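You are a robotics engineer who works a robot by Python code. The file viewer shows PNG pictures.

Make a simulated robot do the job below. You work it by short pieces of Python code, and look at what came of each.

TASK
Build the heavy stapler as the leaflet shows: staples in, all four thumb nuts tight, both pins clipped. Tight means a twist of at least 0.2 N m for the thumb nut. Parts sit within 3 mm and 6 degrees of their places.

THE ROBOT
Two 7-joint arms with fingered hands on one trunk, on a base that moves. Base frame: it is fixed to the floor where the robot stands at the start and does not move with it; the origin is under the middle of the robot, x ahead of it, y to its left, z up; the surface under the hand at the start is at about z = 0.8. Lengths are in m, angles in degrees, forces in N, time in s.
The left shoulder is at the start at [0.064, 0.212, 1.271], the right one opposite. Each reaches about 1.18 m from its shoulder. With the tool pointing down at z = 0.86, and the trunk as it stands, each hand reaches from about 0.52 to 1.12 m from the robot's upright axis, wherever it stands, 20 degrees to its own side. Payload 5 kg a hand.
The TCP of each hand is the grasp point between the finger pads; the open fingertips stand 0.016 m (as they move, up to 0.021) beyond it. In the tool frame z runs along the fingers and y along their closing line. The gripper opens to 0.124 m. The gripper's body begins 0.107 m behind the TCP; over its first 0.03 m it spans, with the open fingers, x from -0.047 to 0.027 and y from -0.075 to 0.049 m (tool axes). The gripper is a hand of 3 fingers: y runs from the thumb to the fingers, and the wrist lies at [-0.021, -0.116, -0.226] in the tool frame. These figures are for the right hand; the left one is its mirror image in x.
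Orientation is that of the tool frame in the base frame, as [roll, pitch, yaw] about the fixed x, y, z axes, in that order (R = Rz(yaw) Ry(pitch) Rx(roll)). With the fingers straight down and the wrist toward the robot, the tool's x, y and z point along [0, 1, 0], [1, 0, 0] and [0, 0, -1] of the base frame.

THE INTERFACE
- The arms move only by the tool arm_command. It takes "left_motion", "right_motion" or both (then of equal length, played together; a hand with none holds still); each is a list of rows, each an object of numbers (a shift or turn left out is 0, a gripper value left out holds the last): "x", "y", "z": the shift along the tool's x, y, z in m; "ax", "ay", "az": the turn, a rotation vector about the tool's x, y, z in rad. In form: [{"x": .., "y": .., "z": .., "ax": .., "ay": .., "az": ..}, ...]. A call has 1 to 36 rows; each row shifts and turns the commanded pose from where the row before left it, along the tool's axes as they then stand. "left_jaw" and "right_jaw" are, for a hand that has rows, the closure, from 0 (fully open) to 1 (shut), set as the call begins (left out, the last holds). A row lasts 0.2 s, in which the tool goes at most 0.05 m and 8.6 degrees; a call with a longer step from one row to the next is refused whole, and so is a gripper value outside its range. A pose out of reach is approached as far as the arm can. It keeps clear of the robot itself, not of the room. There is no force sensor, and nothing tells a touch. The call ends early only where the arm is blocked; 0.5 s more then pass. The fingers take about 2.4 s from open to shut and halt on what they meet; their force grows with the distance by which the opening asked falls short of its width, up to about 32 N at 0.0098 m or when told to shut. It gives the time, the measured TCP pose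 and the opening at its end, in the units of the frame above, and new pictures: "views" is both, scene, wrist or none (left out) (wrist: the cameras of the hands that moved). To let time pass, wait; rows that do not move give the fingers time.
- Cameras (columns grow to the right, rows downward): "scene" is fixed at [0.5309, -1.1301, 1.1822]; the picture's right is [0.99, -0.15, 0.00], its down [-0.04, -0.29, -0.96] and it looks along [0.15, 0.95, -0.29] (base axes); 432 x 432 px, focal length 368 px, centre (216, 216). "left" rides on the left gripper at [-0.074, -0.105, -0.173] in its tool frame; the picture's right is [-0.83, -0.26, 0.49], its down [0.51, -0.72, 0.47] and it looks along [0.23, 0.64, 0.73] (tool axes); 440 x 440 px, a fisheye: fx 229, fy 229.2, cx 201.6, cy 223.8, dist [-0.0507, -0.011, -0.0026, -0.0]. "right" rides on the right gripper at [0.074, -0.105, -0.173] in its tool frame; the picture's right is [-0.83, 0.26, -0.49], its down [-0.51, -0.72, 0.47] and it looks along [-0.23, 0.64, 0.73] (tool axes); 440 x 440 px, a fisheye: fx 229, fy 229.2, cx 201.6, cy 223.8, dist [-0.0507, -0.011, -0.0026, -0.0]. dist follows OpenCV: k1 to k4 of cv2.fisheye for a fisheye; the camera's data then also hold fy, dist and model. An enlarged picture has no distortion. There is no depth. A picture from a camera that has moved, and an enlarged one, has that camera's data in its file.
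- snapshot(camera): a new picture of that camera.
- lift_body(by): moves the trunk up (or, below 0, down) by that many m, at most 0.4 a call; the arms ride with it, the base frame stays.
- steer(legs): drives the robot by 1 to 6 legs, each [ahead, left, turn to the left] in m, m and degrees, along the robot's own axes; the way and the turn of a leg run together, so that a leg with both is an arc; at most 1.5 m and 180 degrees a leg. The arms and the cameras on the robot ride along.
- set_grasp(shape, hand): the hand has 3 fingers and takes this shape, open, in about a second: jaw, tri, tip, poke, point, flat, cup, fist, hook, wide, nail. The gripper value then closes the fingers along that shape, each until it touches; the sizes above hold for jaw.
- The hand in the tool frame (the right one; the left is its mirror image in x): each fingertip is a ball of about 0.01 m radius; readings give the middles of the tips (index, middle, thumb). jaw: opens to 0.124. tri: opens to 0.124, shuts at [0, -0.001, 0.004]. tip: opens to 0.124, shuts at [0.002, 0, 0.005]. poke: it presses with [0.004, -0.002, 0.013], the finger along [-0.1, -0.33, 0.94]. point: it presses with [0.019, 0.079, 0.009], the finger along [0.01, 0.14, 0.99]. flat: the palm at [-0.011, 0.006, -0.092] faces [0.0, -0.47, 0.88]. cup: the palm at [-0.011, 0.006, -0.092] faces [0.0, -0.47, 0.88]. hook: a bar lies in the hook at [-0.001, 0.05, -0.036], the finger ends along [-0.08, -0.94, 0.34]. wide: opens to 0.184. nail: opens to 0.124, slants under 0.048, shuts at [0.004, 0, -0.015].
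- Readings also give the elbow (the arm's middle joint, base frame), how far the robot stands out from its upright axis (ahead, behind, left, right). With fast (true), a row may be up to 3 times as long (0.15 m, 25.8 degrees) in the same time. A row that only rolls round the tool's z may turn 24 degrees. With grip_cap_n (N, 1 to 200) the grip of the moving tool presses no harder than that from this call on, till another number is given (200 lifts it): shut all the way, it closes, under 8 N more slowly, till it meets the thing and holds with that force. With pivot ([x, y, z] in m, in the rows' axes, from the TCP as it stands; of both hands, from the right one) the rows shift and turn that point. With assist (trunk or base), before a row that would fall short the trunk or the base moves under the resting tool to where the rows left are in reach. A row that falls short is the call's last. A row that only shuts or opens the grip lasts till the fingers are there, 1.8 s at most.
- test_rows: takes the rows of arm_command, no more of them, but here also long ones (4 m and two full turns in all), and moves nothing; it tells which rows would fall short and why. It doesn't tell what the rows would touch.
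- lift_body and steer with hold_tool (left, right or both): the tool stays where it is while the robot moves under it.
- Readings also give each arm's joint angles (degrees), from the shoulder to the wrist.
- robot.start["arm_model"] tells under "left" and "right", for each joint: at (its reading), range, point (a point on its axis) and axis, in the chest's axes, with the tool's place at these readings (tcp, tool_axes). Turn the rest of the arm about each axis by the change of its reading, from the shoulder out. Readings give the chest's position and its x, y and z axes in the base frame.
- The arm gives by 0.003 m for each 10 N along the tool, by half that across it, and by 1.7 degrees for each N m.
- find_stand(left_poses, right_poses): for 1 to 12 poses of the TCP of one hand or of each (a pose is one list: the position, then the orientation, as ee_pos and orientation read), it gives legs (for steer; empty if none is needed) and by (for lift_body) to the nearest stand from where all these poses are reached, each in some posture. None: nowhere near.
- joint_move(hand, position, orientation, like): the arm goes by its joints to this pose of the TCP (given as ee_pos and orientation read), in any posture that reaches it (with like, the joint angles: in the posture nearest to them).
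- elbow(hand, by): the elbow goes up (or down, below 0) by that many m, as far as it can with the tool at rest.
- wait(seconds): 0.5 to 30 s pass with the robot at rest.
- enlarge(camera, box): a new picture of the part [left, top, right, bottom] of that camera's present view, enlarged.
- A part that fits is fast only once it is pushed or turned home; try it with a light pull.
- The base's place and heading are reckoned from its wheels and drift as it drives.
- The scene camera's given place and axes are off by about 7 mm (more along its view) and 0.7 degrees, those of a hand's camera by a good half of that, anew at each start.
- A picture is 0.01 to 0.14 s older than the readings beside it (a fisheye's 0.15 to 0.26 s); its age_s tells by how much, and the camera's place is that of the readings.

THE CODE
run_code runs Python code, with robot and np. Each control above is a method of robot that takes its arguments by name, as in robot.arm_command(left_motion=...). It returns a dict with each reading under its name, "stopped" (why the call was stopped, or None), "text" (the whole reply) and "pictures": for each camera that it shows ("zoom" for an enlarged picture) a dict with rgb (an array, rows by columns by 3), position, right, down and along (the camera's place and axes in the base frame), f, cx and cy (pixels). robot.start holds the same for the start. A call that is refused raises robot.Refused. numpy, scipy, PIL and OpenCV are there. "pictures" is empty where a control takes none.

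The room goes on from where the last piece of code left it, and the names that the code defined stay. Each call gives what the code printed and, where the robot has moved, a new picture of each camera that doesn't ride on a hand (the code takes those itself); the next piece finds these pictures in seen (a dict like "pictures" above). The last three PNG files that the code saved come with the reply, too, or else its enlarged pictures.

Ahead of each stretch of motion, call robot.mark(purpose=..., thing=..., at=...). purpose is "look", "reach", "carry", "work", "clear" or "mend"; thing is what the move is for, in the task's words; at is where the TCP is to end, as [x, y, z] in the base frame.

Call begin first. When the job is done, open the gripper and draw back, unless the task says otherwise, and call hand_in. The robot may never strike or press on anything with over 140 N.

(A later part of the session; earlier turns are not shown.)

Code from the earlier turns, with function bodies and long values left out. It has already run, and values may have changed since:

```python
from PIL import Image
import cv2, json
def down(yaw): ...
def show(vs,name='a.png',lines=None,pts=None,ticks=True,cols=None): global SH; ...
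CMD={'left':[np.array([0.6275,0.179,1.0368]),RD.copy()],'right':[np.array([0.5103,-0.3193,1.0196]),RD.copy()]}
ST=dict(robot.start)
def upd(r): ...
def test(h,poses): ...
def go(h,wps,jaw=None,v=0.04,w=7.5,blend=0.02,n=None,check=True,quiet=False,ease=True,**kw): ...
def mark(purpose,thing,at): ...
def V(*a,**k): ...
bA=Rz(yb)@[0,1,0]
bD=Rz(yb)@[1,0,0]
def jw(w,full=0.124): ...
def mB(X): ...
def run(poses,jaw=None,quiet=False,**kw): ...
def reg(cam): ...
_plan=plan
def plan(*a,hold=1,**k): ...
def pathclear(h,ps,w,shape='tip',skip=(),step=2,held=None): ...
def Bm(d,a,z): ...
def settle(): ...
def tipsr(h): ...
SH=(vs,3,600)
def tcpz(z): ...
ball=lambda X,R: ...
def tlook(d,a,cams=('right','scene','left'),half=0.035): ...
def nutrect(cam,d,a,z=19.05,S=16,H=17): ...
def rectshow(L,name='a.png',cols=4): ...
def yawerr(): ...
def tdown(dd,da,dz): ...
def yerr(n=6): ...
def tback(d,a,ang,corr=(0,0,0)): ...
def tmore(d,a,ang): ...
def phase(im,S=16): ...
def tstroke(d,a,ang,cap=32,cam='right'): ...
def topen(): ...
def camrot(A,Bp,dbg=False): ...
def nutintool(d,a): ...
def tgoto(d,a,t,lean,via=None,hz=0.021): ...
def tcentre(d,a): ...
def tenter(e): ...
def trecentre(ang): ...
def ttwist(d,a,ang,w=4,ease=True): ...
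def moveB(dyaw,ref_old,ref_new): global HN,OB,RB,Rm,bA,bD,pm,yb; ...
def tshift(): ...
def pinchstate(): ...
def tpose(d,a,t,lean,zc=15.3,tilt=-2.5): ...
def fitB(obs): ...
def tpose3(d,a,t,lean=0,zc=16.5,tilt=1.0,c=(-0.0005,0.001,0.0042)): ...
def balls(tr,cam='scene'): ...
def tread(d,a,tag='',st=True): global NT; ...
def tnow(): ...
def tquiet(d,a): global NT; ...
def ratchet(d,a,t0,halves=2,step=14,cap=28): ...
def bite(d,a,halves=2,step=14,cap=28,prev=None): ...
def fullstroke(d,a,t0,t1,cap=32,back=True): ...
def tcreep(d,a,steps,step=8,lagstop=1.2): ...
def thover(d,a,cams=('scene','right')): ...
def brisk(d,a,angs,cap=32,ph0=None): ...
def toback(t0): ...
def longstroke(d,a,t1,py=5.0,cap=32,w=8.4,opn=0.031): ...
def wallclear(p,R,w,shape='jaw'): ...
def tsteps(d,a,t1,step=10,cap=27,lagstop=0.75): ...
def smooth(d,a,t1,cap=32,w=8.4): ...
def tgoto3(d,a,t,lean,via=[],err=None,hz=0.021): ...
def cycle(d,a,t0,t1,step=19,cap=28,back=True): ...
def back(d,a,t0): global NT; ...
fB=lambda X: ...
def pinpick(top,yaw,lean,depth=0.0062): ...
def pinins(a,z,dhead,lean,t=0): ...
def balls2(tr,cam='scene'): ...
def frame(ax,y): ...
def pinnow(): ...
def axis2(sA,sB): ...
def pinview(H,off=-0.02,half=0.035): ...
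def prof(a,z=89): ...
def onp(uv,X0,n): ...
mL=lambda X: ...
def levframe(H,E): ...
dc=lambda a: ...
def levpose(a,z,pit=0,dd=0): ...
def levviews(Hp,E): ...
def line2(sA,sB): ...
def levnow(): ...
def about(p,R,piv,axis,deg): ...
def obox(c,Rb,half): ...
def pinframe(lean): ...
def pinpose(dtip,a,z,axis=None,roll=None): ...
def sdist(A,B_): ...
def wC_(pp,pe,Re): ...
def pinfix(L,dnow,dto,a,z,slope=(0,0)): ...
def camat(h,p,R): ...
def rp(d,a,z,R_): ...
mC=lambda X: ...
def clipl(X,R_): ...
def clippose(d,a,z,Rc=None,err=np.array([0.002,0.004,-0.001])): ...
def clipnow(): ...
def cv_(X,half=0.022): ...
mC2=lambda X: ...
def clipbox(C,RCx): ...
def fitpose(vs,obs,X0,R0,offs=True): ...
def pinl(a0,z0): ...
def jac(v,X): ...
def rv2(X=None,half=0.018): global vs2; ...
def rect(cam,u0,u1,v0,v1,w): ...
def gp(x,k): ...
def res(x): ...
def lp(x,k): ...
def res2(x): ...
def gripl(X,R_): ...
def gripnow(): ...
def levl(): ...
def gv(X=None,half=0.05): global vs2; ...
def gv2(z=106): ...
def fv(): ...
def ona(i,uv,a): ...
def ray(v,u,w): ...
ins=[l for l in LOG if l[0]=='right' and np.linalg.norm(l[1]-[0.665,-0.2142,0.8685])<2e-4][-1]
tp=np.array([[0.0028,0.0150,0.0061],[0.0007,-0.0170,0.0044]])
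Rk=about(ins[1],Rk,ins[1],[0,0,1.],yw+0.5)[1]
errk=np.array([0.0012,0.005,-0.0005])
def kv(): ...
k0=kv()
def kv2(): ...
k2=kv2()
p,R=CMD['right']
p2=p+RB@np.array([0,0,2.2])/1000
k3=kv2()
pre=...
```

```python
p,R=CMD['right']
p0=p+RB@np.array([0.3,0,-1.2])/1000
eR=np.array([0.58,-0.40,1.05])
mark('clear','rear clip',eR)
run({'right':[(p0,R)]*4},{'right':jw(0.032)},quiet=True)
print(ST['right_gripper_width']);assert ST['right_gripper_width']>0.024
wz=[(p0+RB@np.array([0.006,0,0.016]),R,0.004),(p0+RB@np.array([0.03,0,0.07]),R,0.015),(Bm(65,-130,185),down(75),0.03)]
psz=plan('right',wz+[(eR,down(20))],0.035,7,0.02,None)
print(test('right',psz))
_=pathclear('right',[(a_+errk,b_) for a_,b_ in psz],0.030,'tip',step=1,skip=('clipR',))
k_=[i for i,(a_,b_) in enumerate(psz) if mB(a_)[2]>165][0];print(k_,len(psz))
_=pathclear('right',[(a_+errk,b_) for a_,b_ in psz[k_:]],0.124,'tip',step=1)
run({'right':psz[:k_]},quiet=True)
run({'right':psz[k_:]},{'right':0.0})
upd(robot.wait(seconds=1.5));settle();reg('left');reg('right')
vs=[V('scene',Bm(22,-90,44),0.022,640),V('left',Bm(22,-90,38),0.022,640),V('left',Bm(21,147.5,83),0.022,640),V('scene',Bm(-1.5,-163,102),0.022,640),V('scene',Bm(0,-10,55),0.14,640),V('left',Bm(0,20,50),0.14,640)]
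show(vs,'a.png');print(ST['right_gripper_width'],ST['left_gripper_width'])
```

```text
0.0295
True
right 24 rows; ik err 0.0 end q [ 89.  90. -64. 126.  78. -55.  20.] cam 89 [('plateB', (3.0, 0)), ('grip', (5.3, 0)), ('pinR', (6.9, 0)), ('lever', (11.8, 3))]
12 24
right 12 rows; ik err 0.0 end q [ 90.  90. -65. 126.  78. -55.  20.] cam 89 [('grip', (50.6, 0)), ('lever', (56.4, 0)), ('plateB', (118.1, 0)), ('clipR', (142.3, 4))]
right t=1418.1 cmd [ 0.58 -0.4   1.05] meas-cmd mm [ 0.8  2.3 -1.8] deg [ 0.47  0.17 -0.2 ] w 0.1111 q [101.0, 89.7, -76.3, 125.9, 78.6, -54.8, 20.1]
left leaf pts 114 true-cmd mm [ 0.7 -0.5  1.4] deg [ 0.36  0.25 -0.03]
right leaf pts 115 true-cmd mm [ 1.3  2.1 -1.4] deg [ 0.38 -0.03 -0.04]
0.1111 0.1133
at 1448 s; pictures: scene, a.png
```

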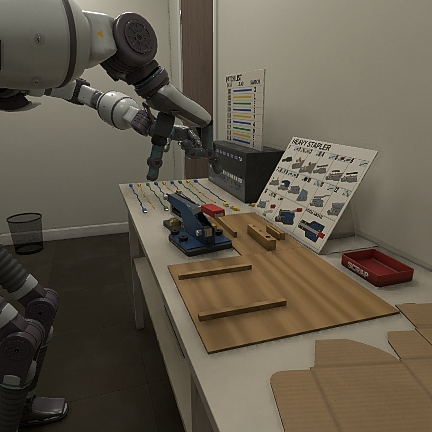

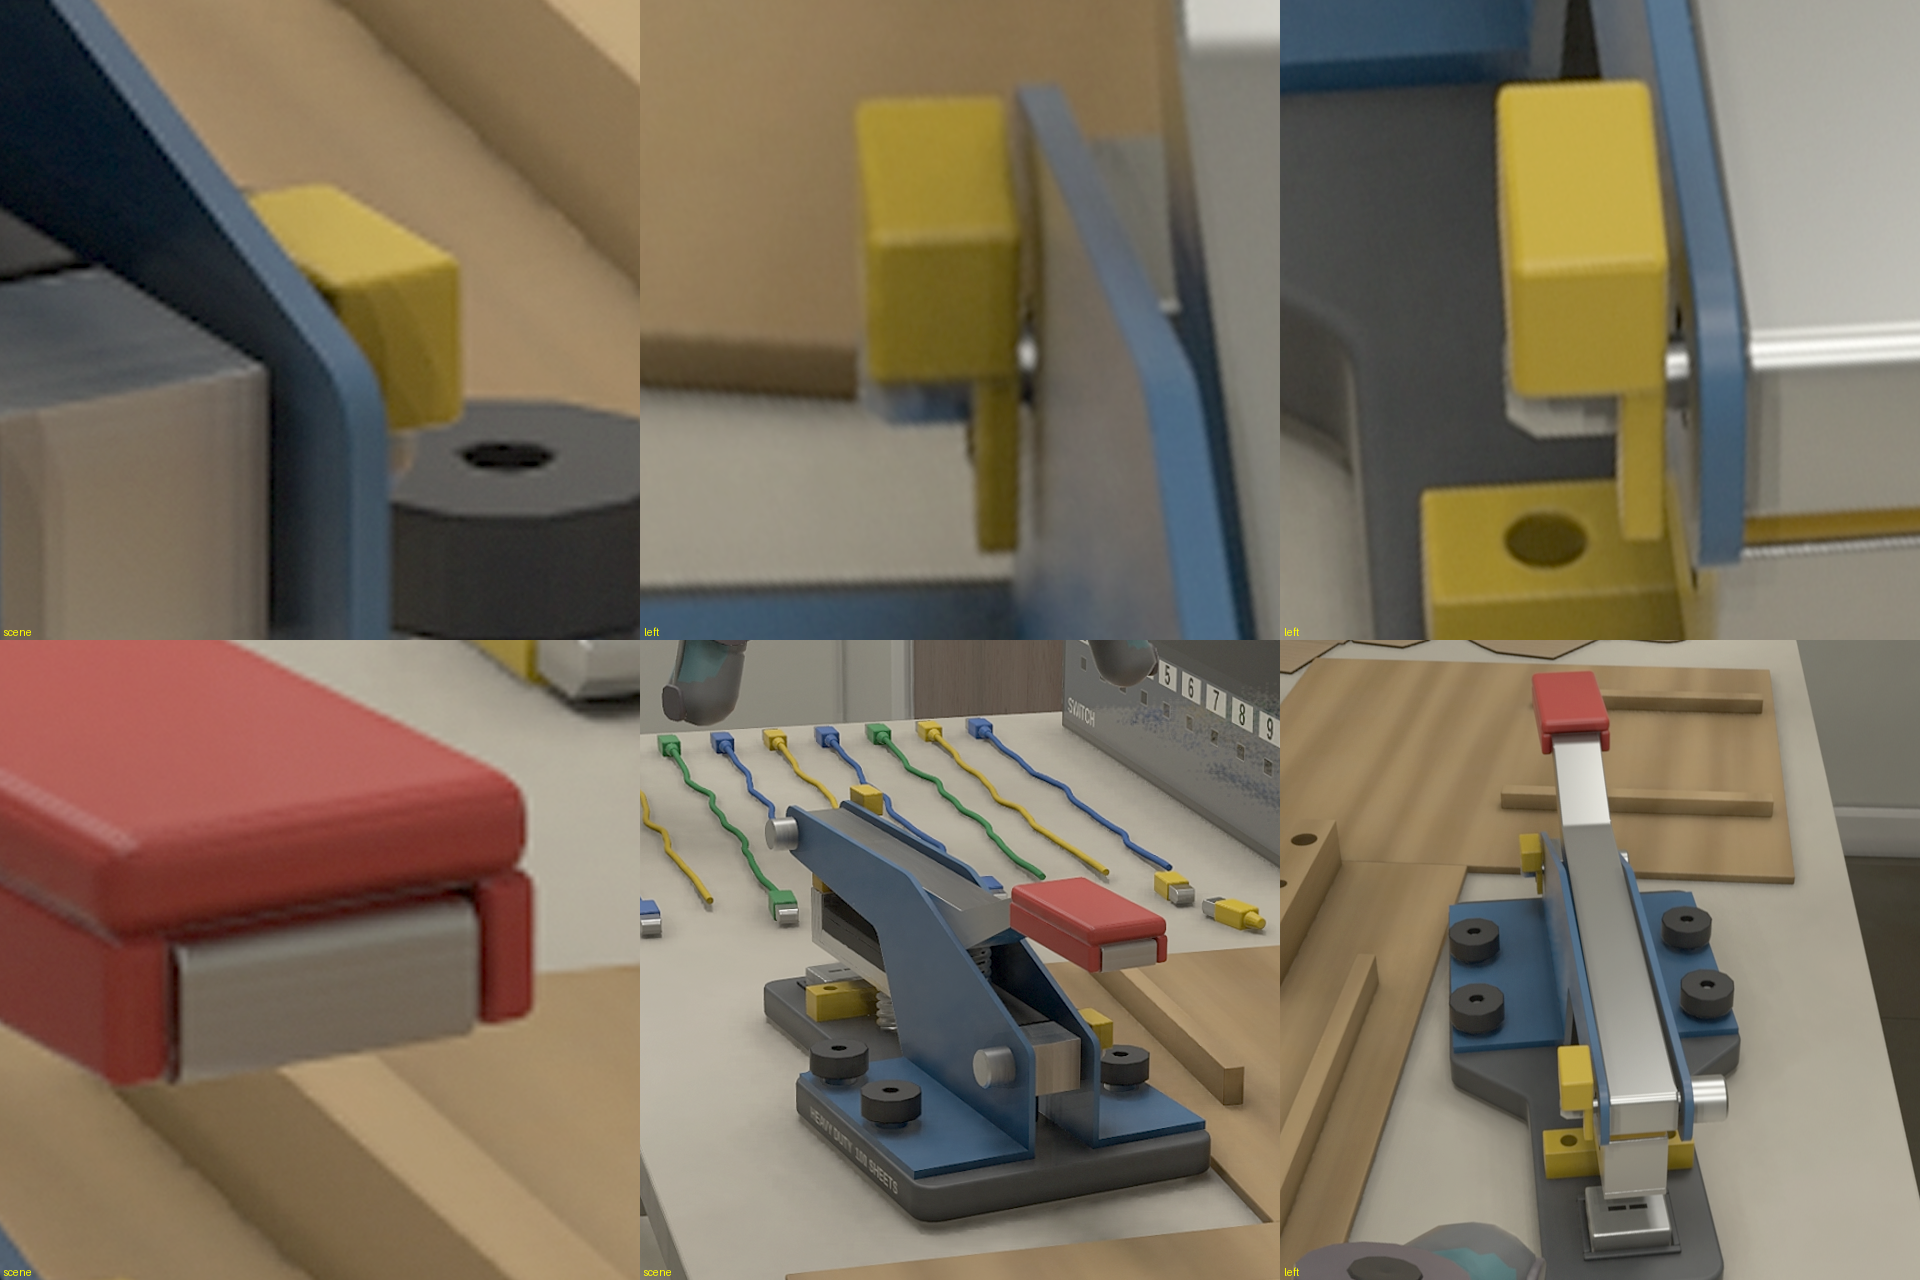

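```python
def ecc(a,b,box,mode=cv2.MOTION_TRANSLATION):
    x0,y0,x1,y1=box;f=lambda im:(im[y0:y1,x0:x1,0].astype(np.float32)-im[y0:y1,x0:x1,2].astype(np.float32))
    W=np.eye(2,3,dtype=np.float32);_,W=cv2.findTransformECC(f(a),f(b),W,mode,(3,200,1e-7),None,5);return W
now=SH[0]
print('scene clip',(ecc(pre[0]['rgb'],now[0]['rgb'],(310,170,480,440))[:,2]/14.55).round(3),'plate',(ecc(pre[0]['rgb'],now[0]['rgb'],(60,0,260,200))[:,2]/14.55).round(3))
A_,B_2=pre[0]['rgb'],now[0]['rgb']
crop=lambda im,b:cv2.resize(im[b[1]:b[3],b[0]:b[2]],None,fx=2,fy=2,interpolation=cv2.INTER_CUBIC)
b1=(200,150,520,500);b2=(180,70,500,570)
top=np.hstack([crop(A_,b1),crop(B_2,b1),crop(np.clip(128+2*(A_.astype(int)-B_2),0,255).astype(np.uint8),b1)])
A_,B_2=pre[1]['rgb'],now[1]['rgb']
bot=np.hstack([crop(A_,b2),crop(B_2,b2),crop(np.clip(128+2*(A_.astype(int)-B_2),0,255).astype(np.uint8),b2)])
Image.fromarray(np.vstack([top,bot])).save('a.png')
```

```text
scene clip [-0.089 -0.011] plate [-0.102 -0.016]
at 1448 s; pictures: a.png
```

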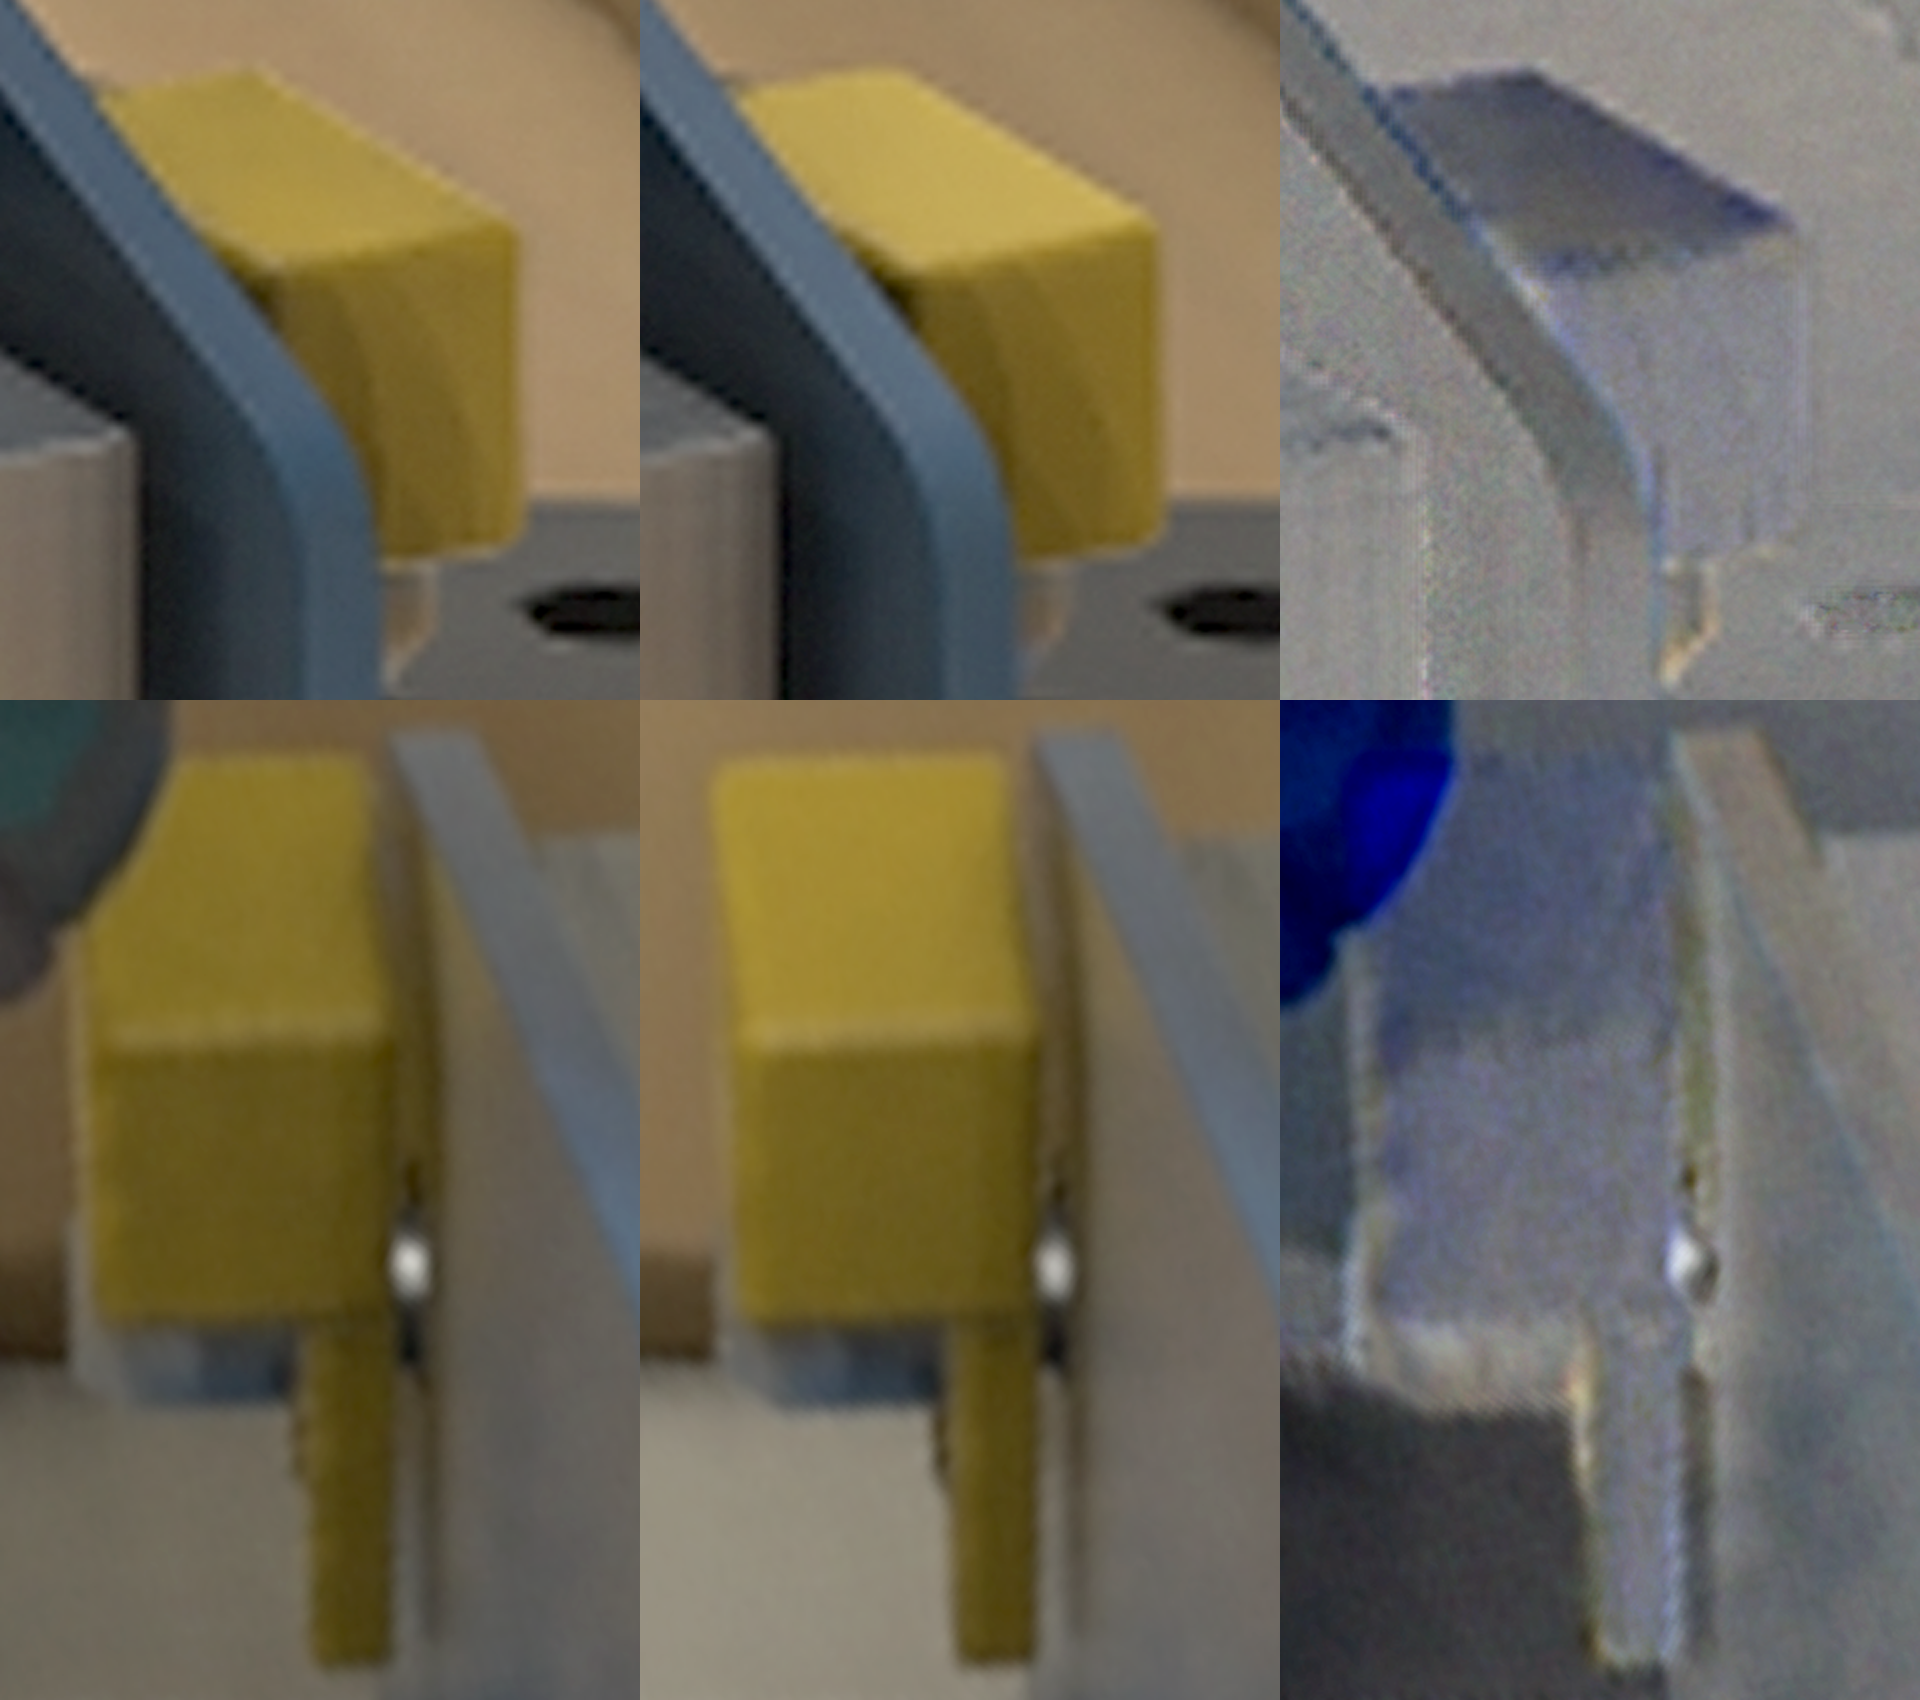

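```python
Rm=about(ins[1],Rk,ins[1],[0,0,1.],-5)[1]
th=np.array([0.0007,-0.0170,0.0044]);nail=th+np.array([0,-0.0025,0.0128])
print((RB.T@Rm@nail*1000).round(1),(RB.T@Rm@th*1000).round(1),(RB.T@Rm@tp[0]*1000).round(1))
errm=np.array([0.0008,0.0043,0.0])
pm=Bm(23.2,-89.7,50.1)-Rm@nail-errm
hm=pm+RB@np.array([0.002,0,0.009])
_=pathclear('right',_plan('right',[(Bm(65,-130,185),down(75)),(pm+errm+RB@np.array([0.025,0,0.055]),Rm),(pm+errm,Rm)],0.04,7,0.03,None)[-1:],0.012,'tip',skip=('clipR',),step=1)
wm=[(Bm(65,-130,185),down(72)),(pm+RB@np.array([0.028,0,0.058]),Rm),(hm,Rm,0.012)]
psm=plan('right',wm,0.04,7,0.03,None)
print(test('right',psm),test('right',psm+[(pm-[0,0,0.004],Rm)]))
_=pathclear('right',[(a_+errm,b_) for a_,b_ in psm],0.012,'tip',step=1)
_=pathclear('right',[(a_+errm,b_) for a_,b_ in psm[:10]],0.11,'tip',step=1)
```

```text
[ -6.8 -17.9 -17.6] [ -4.1 -16.4  -4.9] [-1.5 15.6 -4.8]
right 1 rows; ik err 0.0 end q [ 92.  48. -78.  88. 116. -77. -66.] cam 12 [('grip', (1.2, 0)), ('plateB', (4.6, 0)), ('lever', (4.9, 0))]
True True
right 19 rows; ik err 0.0 end q [ 91.  48. -75.  88. 115. -79. -65.] cam 10 [('grip', (2.4, 17)), ('lever', (6.1, 17)), ('plateB', (9.8, 17)), ('clipR', (104.3, 9))]
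right 10 rows; ik err 0.0 end q [ 93.  53. -68.  94. 107. -72. -47.] cam 32 [('grip', (40.7, 9)), ('lever', (47.3, 9)), ('plateB', (106.3, 9)), ('clipR', (140.7, 5))]
at 1451 s; pictures: scene
```

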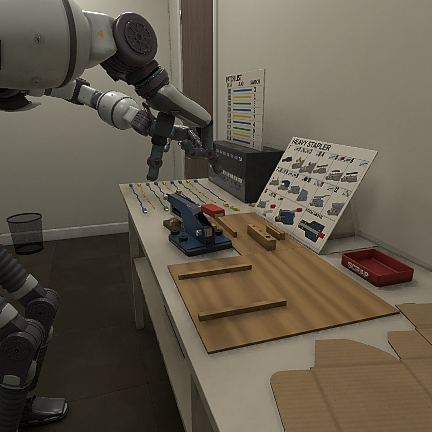

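```python
Rm=about(ins[1],Rk,ins[1],[0,0,1.],-5)[1];Rm=about(ins[1],Rm,ins[1],bA,4)[1]
pm=Bm(23.2,-89.7,50.1)-Rm@nail-errm
hm=pm+RB@np.array([0.002,0,0.009])
_=pathclear('right',_plan('right',[(Bm(65,-130,185),down(75)),(pm+errm+RB@np.array([0.025,0,0.055]),Rm),(pm+errm,Rm)],0.04,7,0.03,None)[-1:],0.012,'tip',skip=('clipR',),step=1)
wm=[(Bm(65,-130,185),down(72)),(pm+RB@np.array([0.03,0,0.058]),Rm),(hm,Rm,0.012)]
psm=plan('right',wm,0.04,7,0.03,None)
ok=test('right',psm) and test('right',psm+[(pm-[0,0,0.004],Rm)]);print(ok)
_=pathclear('right',[(a_+errm,b_) for a_,b_ in psm],0.012,'tip',step=1)
assert ok
mark('mend','rear clip',hm)
run({'right':psm},{'right':jw(0.012)},grip_cap_n=30)
settle();reg('left')
print(ST['right_gripper_width'],[mB(x) for x in tipsr('right')[[0,2]]])
m0=kv()
```

```text
right 1 rows; ik err 0.0 end q [ 92.  46. -77.  85. 116. -81. -65.] cam 7 [('grip', (4.1, 0)), ('plateB', (5.2, 0)), ('lever', (8.1, 0))]
True
right 19 rows; ik err 0.0 end q [ 93.  46. -78.  85. 117. -81. -64.] cam 6 [('grip', (4.9, 17)), ('lever', (8.7, 17)), ('plateB', (10.4, 17)), ('clipR', (103.6, 9))]
right t=1457.2 cmd [ 0.6641 -0.1941  0.8944] meas-cmd mm [ 0.7  2.6 -1.9] deg [-0.04  0.47 -0.17] w 0.0102 q [94.9, 46.8, -80.6, 84.8, 119.0, -80.2, -64.9]
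left leaf pts 114 true-cmd mm [ 0.7 -0.5  1.5] deg [ 0.36  0.25 -0.03]
0.0102 [array([ 31.4, -56.3,  71.6]), array([ 28.6, -88. ,  71. ])]
at 1471 s; pictures: scene, a.png
```

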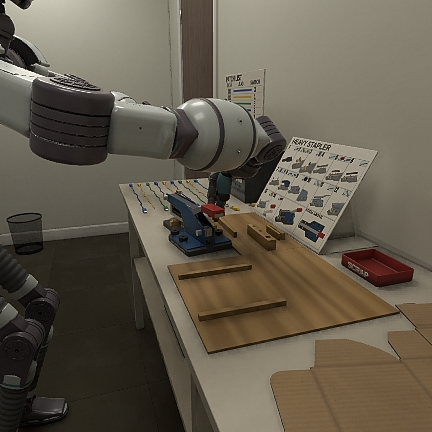

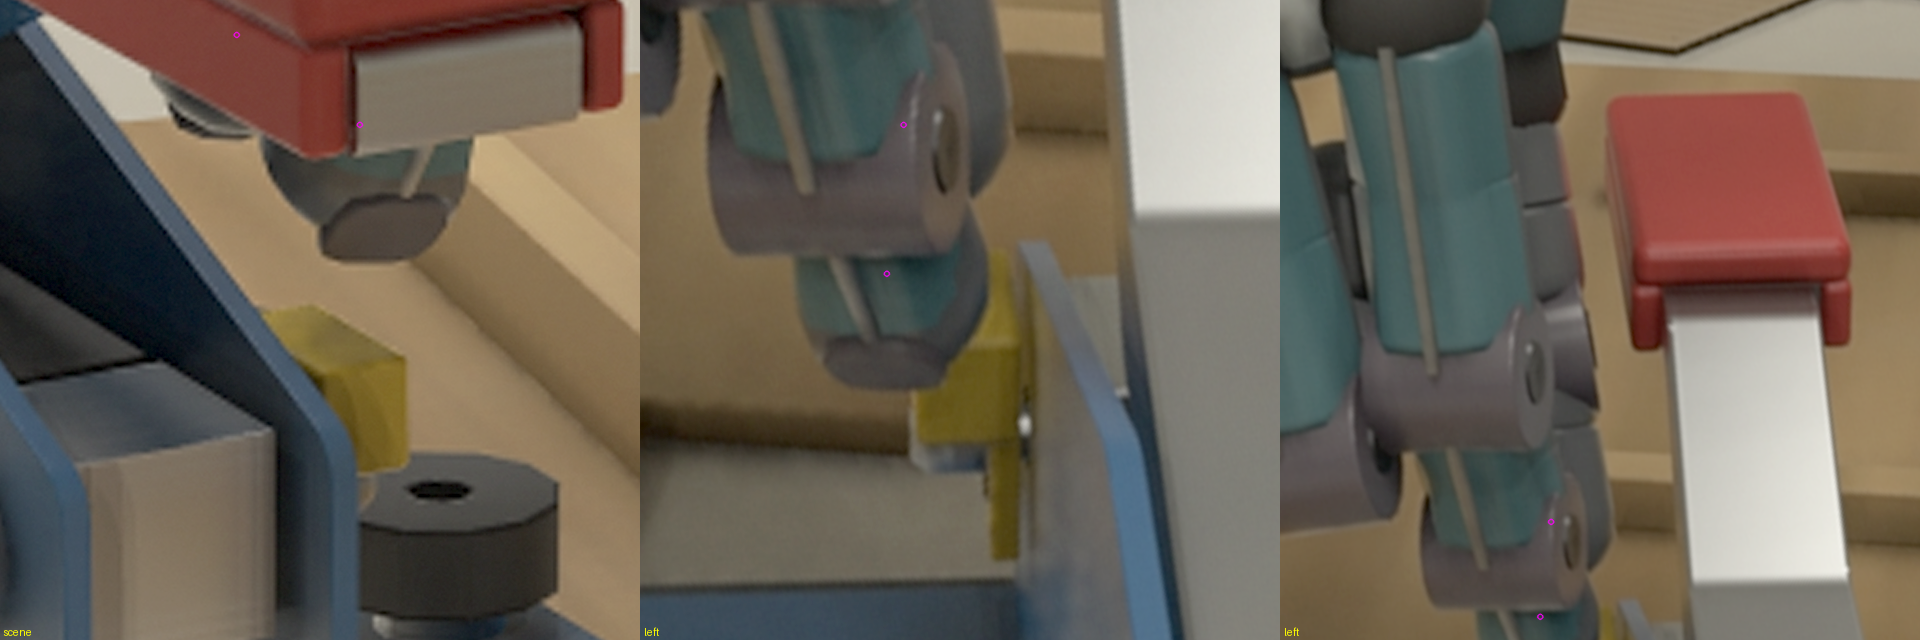

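```python
p,R=CMD['right']
p1=p+RB@np.array([-4.8,0.6,-4.5])/1000;p2=p+RB@np.array([-4.8,0.6,-10.5])/1000
mark('work','rear clip',p2)
go('right',[(p1,R,0.002),(p2,R,0.001)],blend=0.001)
settle();reg('left')
print(ST['right_gripper_width'],[mB(x) for x in tipsr('right')[[0,2]]])
m1=kv2();show(now[:2]+[k3[2]]+m1,'a.png')
```

```text
right t=1473.9 cmd [ 0.6594 -0.1952  0.8839] meas-cmd mm [1.6 4.6 1.9] deg [ 0.08  0.39 -0.1 ] w 0.0116 q [94.5, 47.0, -81.3, 85.2, 118.8, -79.3, -65.1]
left leaf pts 114 true-cmd mm [ 0.1 -0.4  1.7] deg [ 0.36  0.21 -0.03]
0.0126 [array([ 28.3, -54.4,  64.5]), array([ 25.7, -87.9,  64.5])]
at 1486 s; pictures: scene, a.png
```

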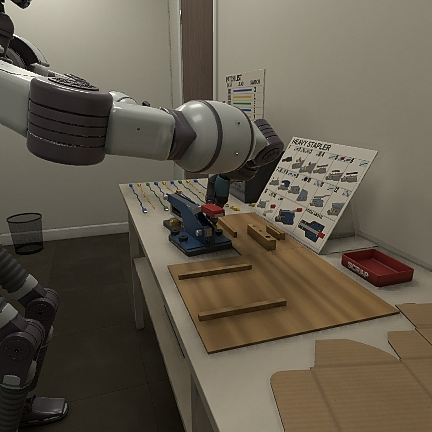

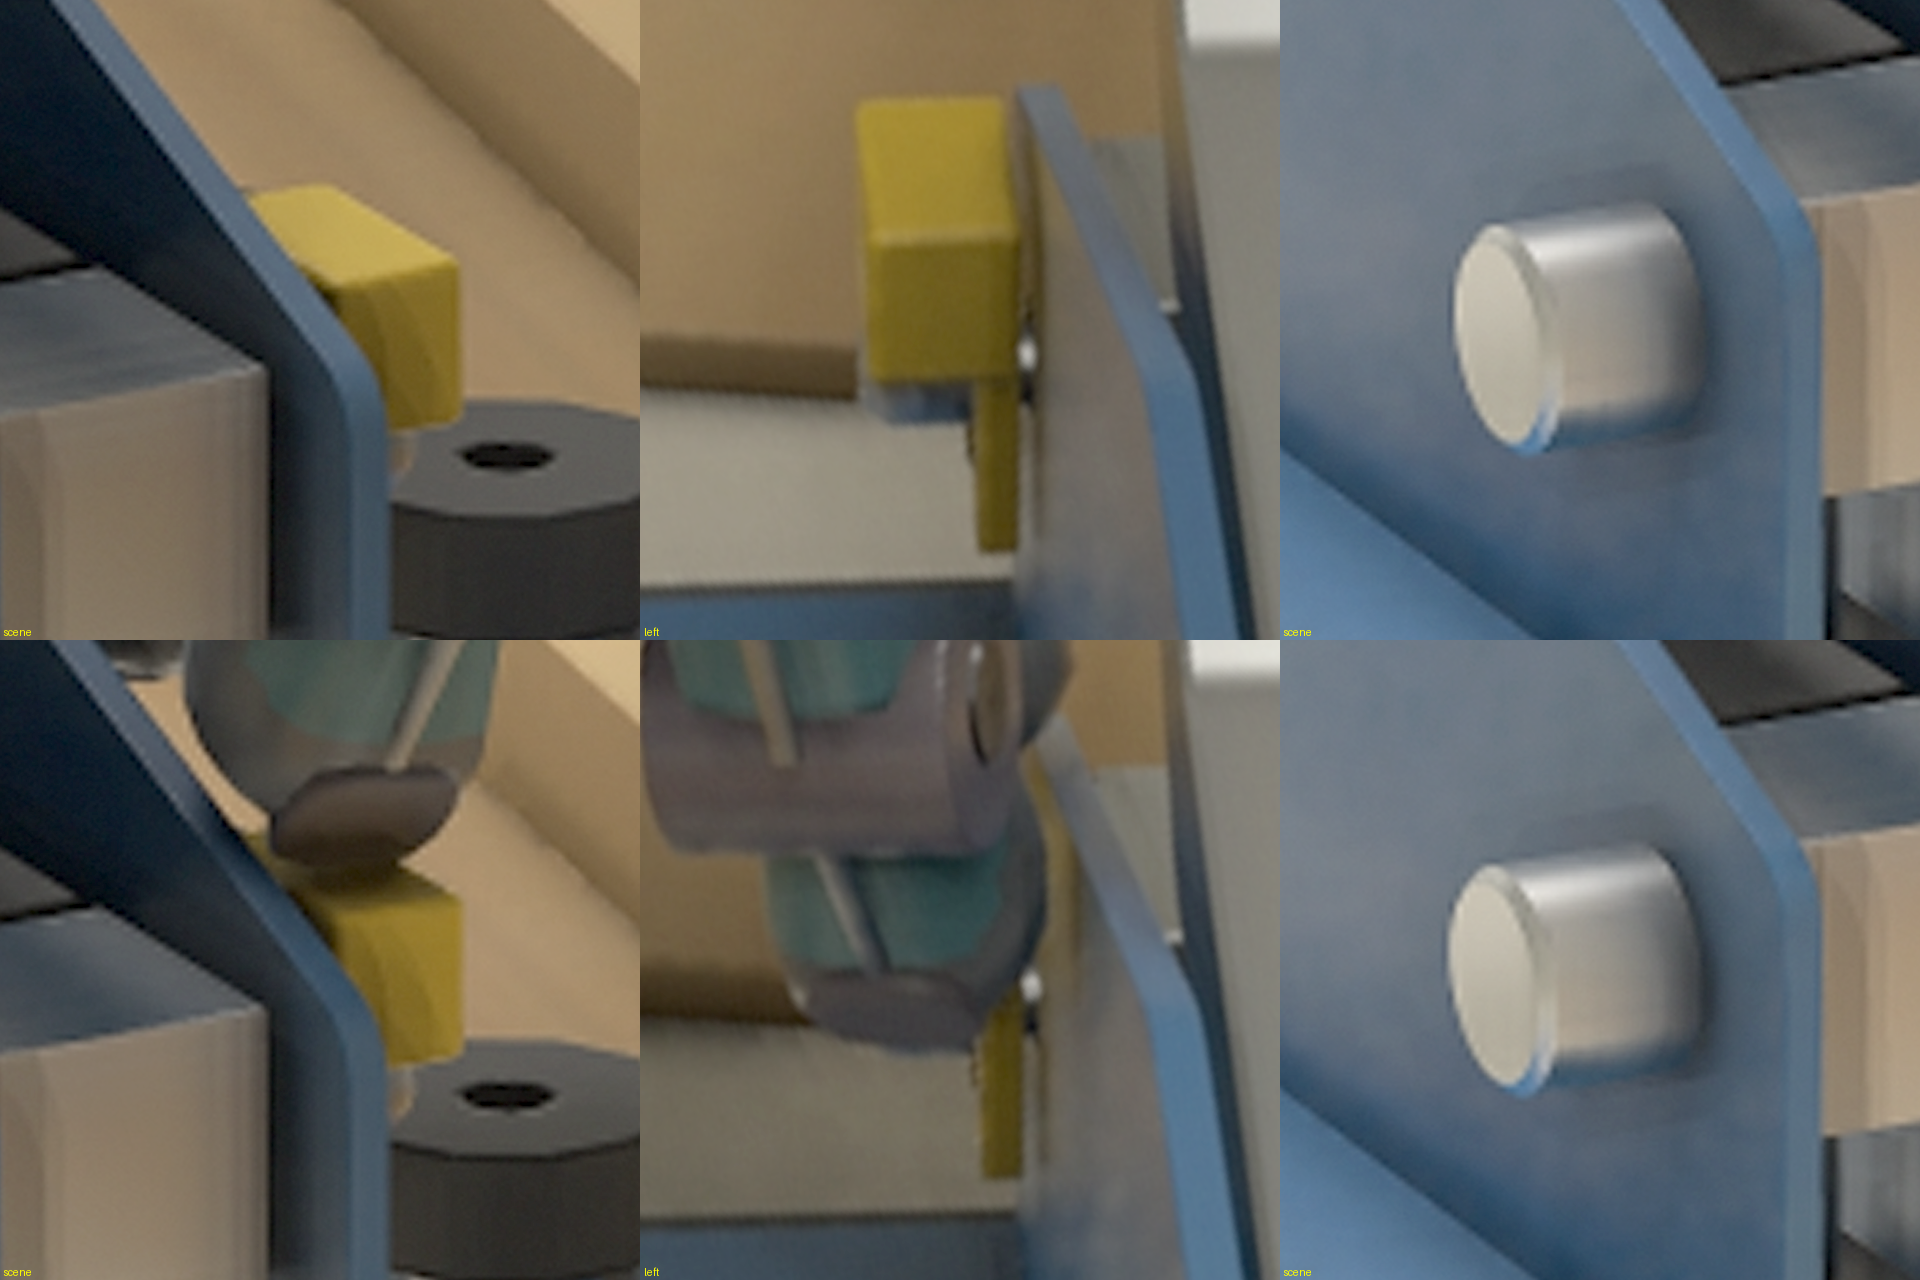

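```python
p,R=CMD['right']
mark('clear','rear clip',p+[0,0,0.012])
out=[]
for dz in(0.0050,0.0120):
    go('right',[(p+[0,0,dz]+bD*dz*0.15,R,0.001)])
    settle()
    out.append([V('scene',Bm(22,-90,44),0.022,640),V('left',Bm(22,-90,38),0.022,640),V('scene',Bm(-20,-90,35),0.022,640)])
show(out[0]+out[1],'a.png')
```

```text
right t=1488.5 cmd [ 0.6601 -0.1949  0.8889] meas-cmd mm [-0.3  3.5 -0.3] deg [-0.02  0.37 -0.27] w 0.0132 q [94.5, 47.0, -81.2, 85.2, 118.9, -79.5, -65.0]
right t=1496.3 cmd [ 0.6611 -0.1945  0.8959] meas-cmd mm [ 0.9  5.3 -2.4] deg [-0.04  0.47 -0.27] w 0.0124 q [94.8, 47.0, -80.8, 85.3, 119.1, -79.9, -64.6]
at 1501 s; pictures: scene, a.png
```

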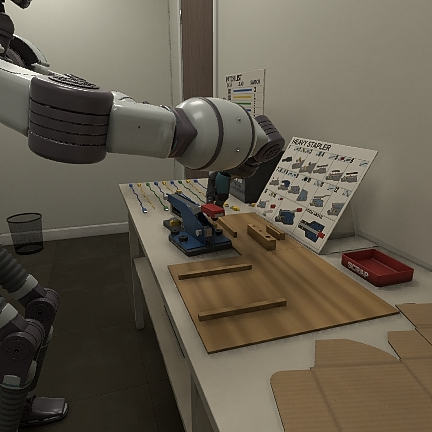

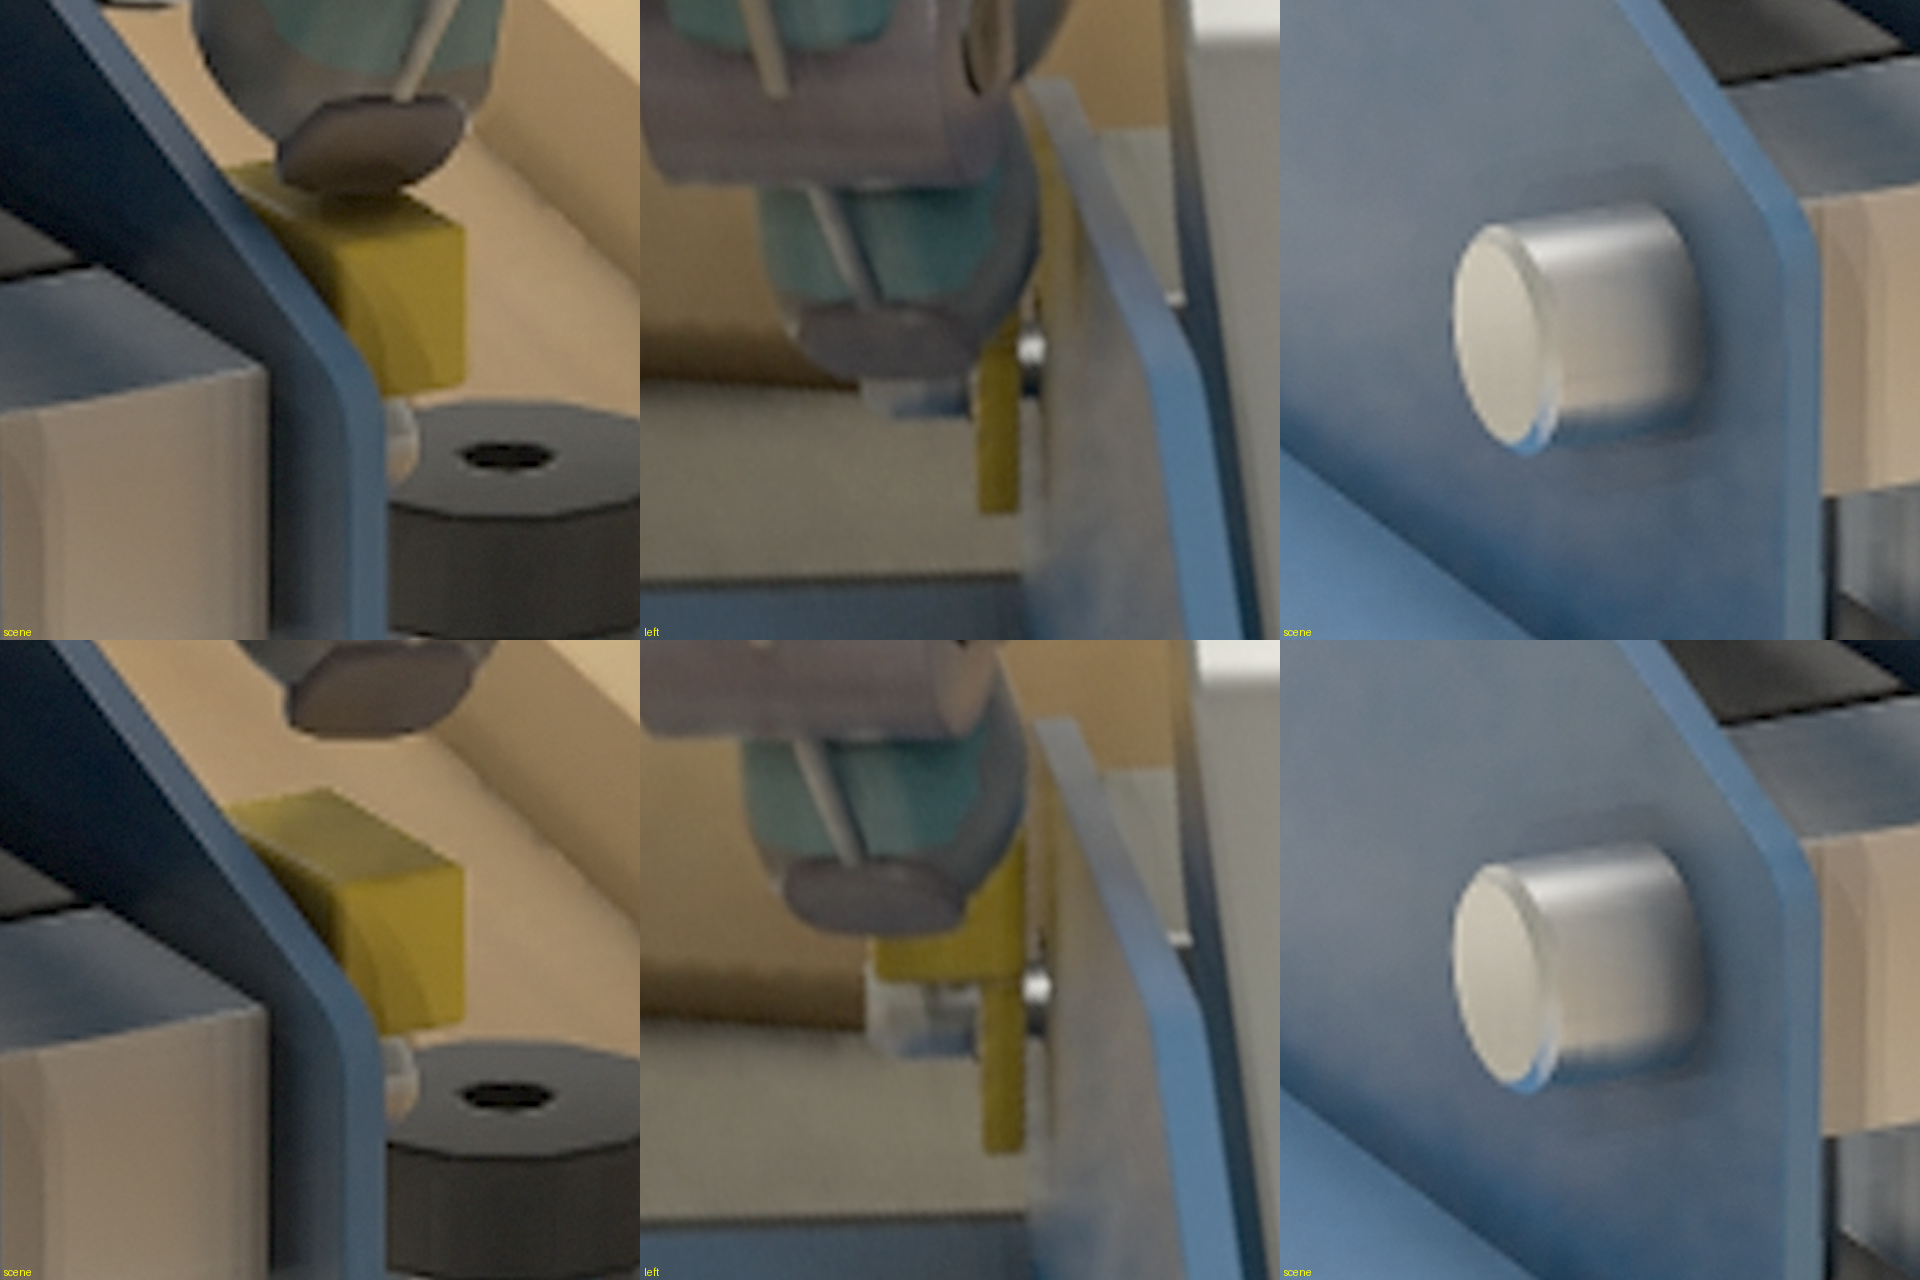

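```python
p,R=CMD['right']
eR=np.array([0.58,-0.40,1.05])
mark('clear','rear clip',eR)
wz=[(p+RB@np.array([0.008,0,0.014]),R,0.006),(p+RB@np.array([0.03,0,0.055]),R,0.015),(Bm(65,-130,185),down(72),0.03)]
psz=plan('right',wz+[(eR,down(20))],0.035,7,0.02,None)
assert test('right',psz)
_=pathclear('right',[(a_+errm,b_) for a_,b_ in psz],0.012,'tip',step=1,skip=('clipR',))
k_=[i for i,(a_,b_) in enumerate(psz) if mB(a_)[2]>165][0];print(k_,len(psz))
_=pathclear('right',[(a_+errm,b_) for a_,b_ in psz[k_:]],0.124,'tip',step=1)
run({'right':psz[:k_]},quiet=True)
run({'right':psz[k_:]},{'right':0.0})
settle();reg('left');reg('right')
vs=[V('scene',Bm(22,-90,44),0.022,640),V('left',Bm(22,-90,38),0.022,640),V('left',Bm(21,147.5,83),0.022,640),V('left',Bm(0,135,4),0.024,640),V('left',Bm(0,105,8),0.034,640),V('right',Bm(-10,120,6),0.04,640)]
show(vs,'a.png');print(ST['right_gripper_width'],ST['left_gripper_width'])
```

```text
right 21 rows; ik err 0.0 end q [ 90.  90. -64. 126.  78. -56.  20.] cam 89 [('grip', (2.7, 0)), ('lever', (6.5, 0)), ('plateB', (9.8, 0)), ('plateA', (157.8, 14))]
9 21
right 12 rows; ik err 0.0 end q [ 91.  90. -65. 126.  78. -56.  20.] cam 89 [('grip', (46.5, 0)), ('lever', (52.6, 0)), ('plateB', (114.3, 0)), ('clipR', (142.1, 4))]
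right t=1509.2 cmd [ 0.58 -0.4   1.05] meas-cmd mm [ 1.4  2.5 -2.1] deg [ 0.31  0.32 -0.4 ] w 0.1187 q [101.5, 89.6, -77.2, 125.8, 78.3, -55.0, 20.4]
left leaf pts 114 true-cmd mm [ 0.9 -0.1  1.2] deg [ 0.36  0.22 -0.09]
right leaf pts 115 true-cmd mm [ 1.2  1.6 -2.3] deg [ 0.23  0.27 -0.3 ]
0.1187 0.1133
at 1529 s; pictures: scene, a.png
```

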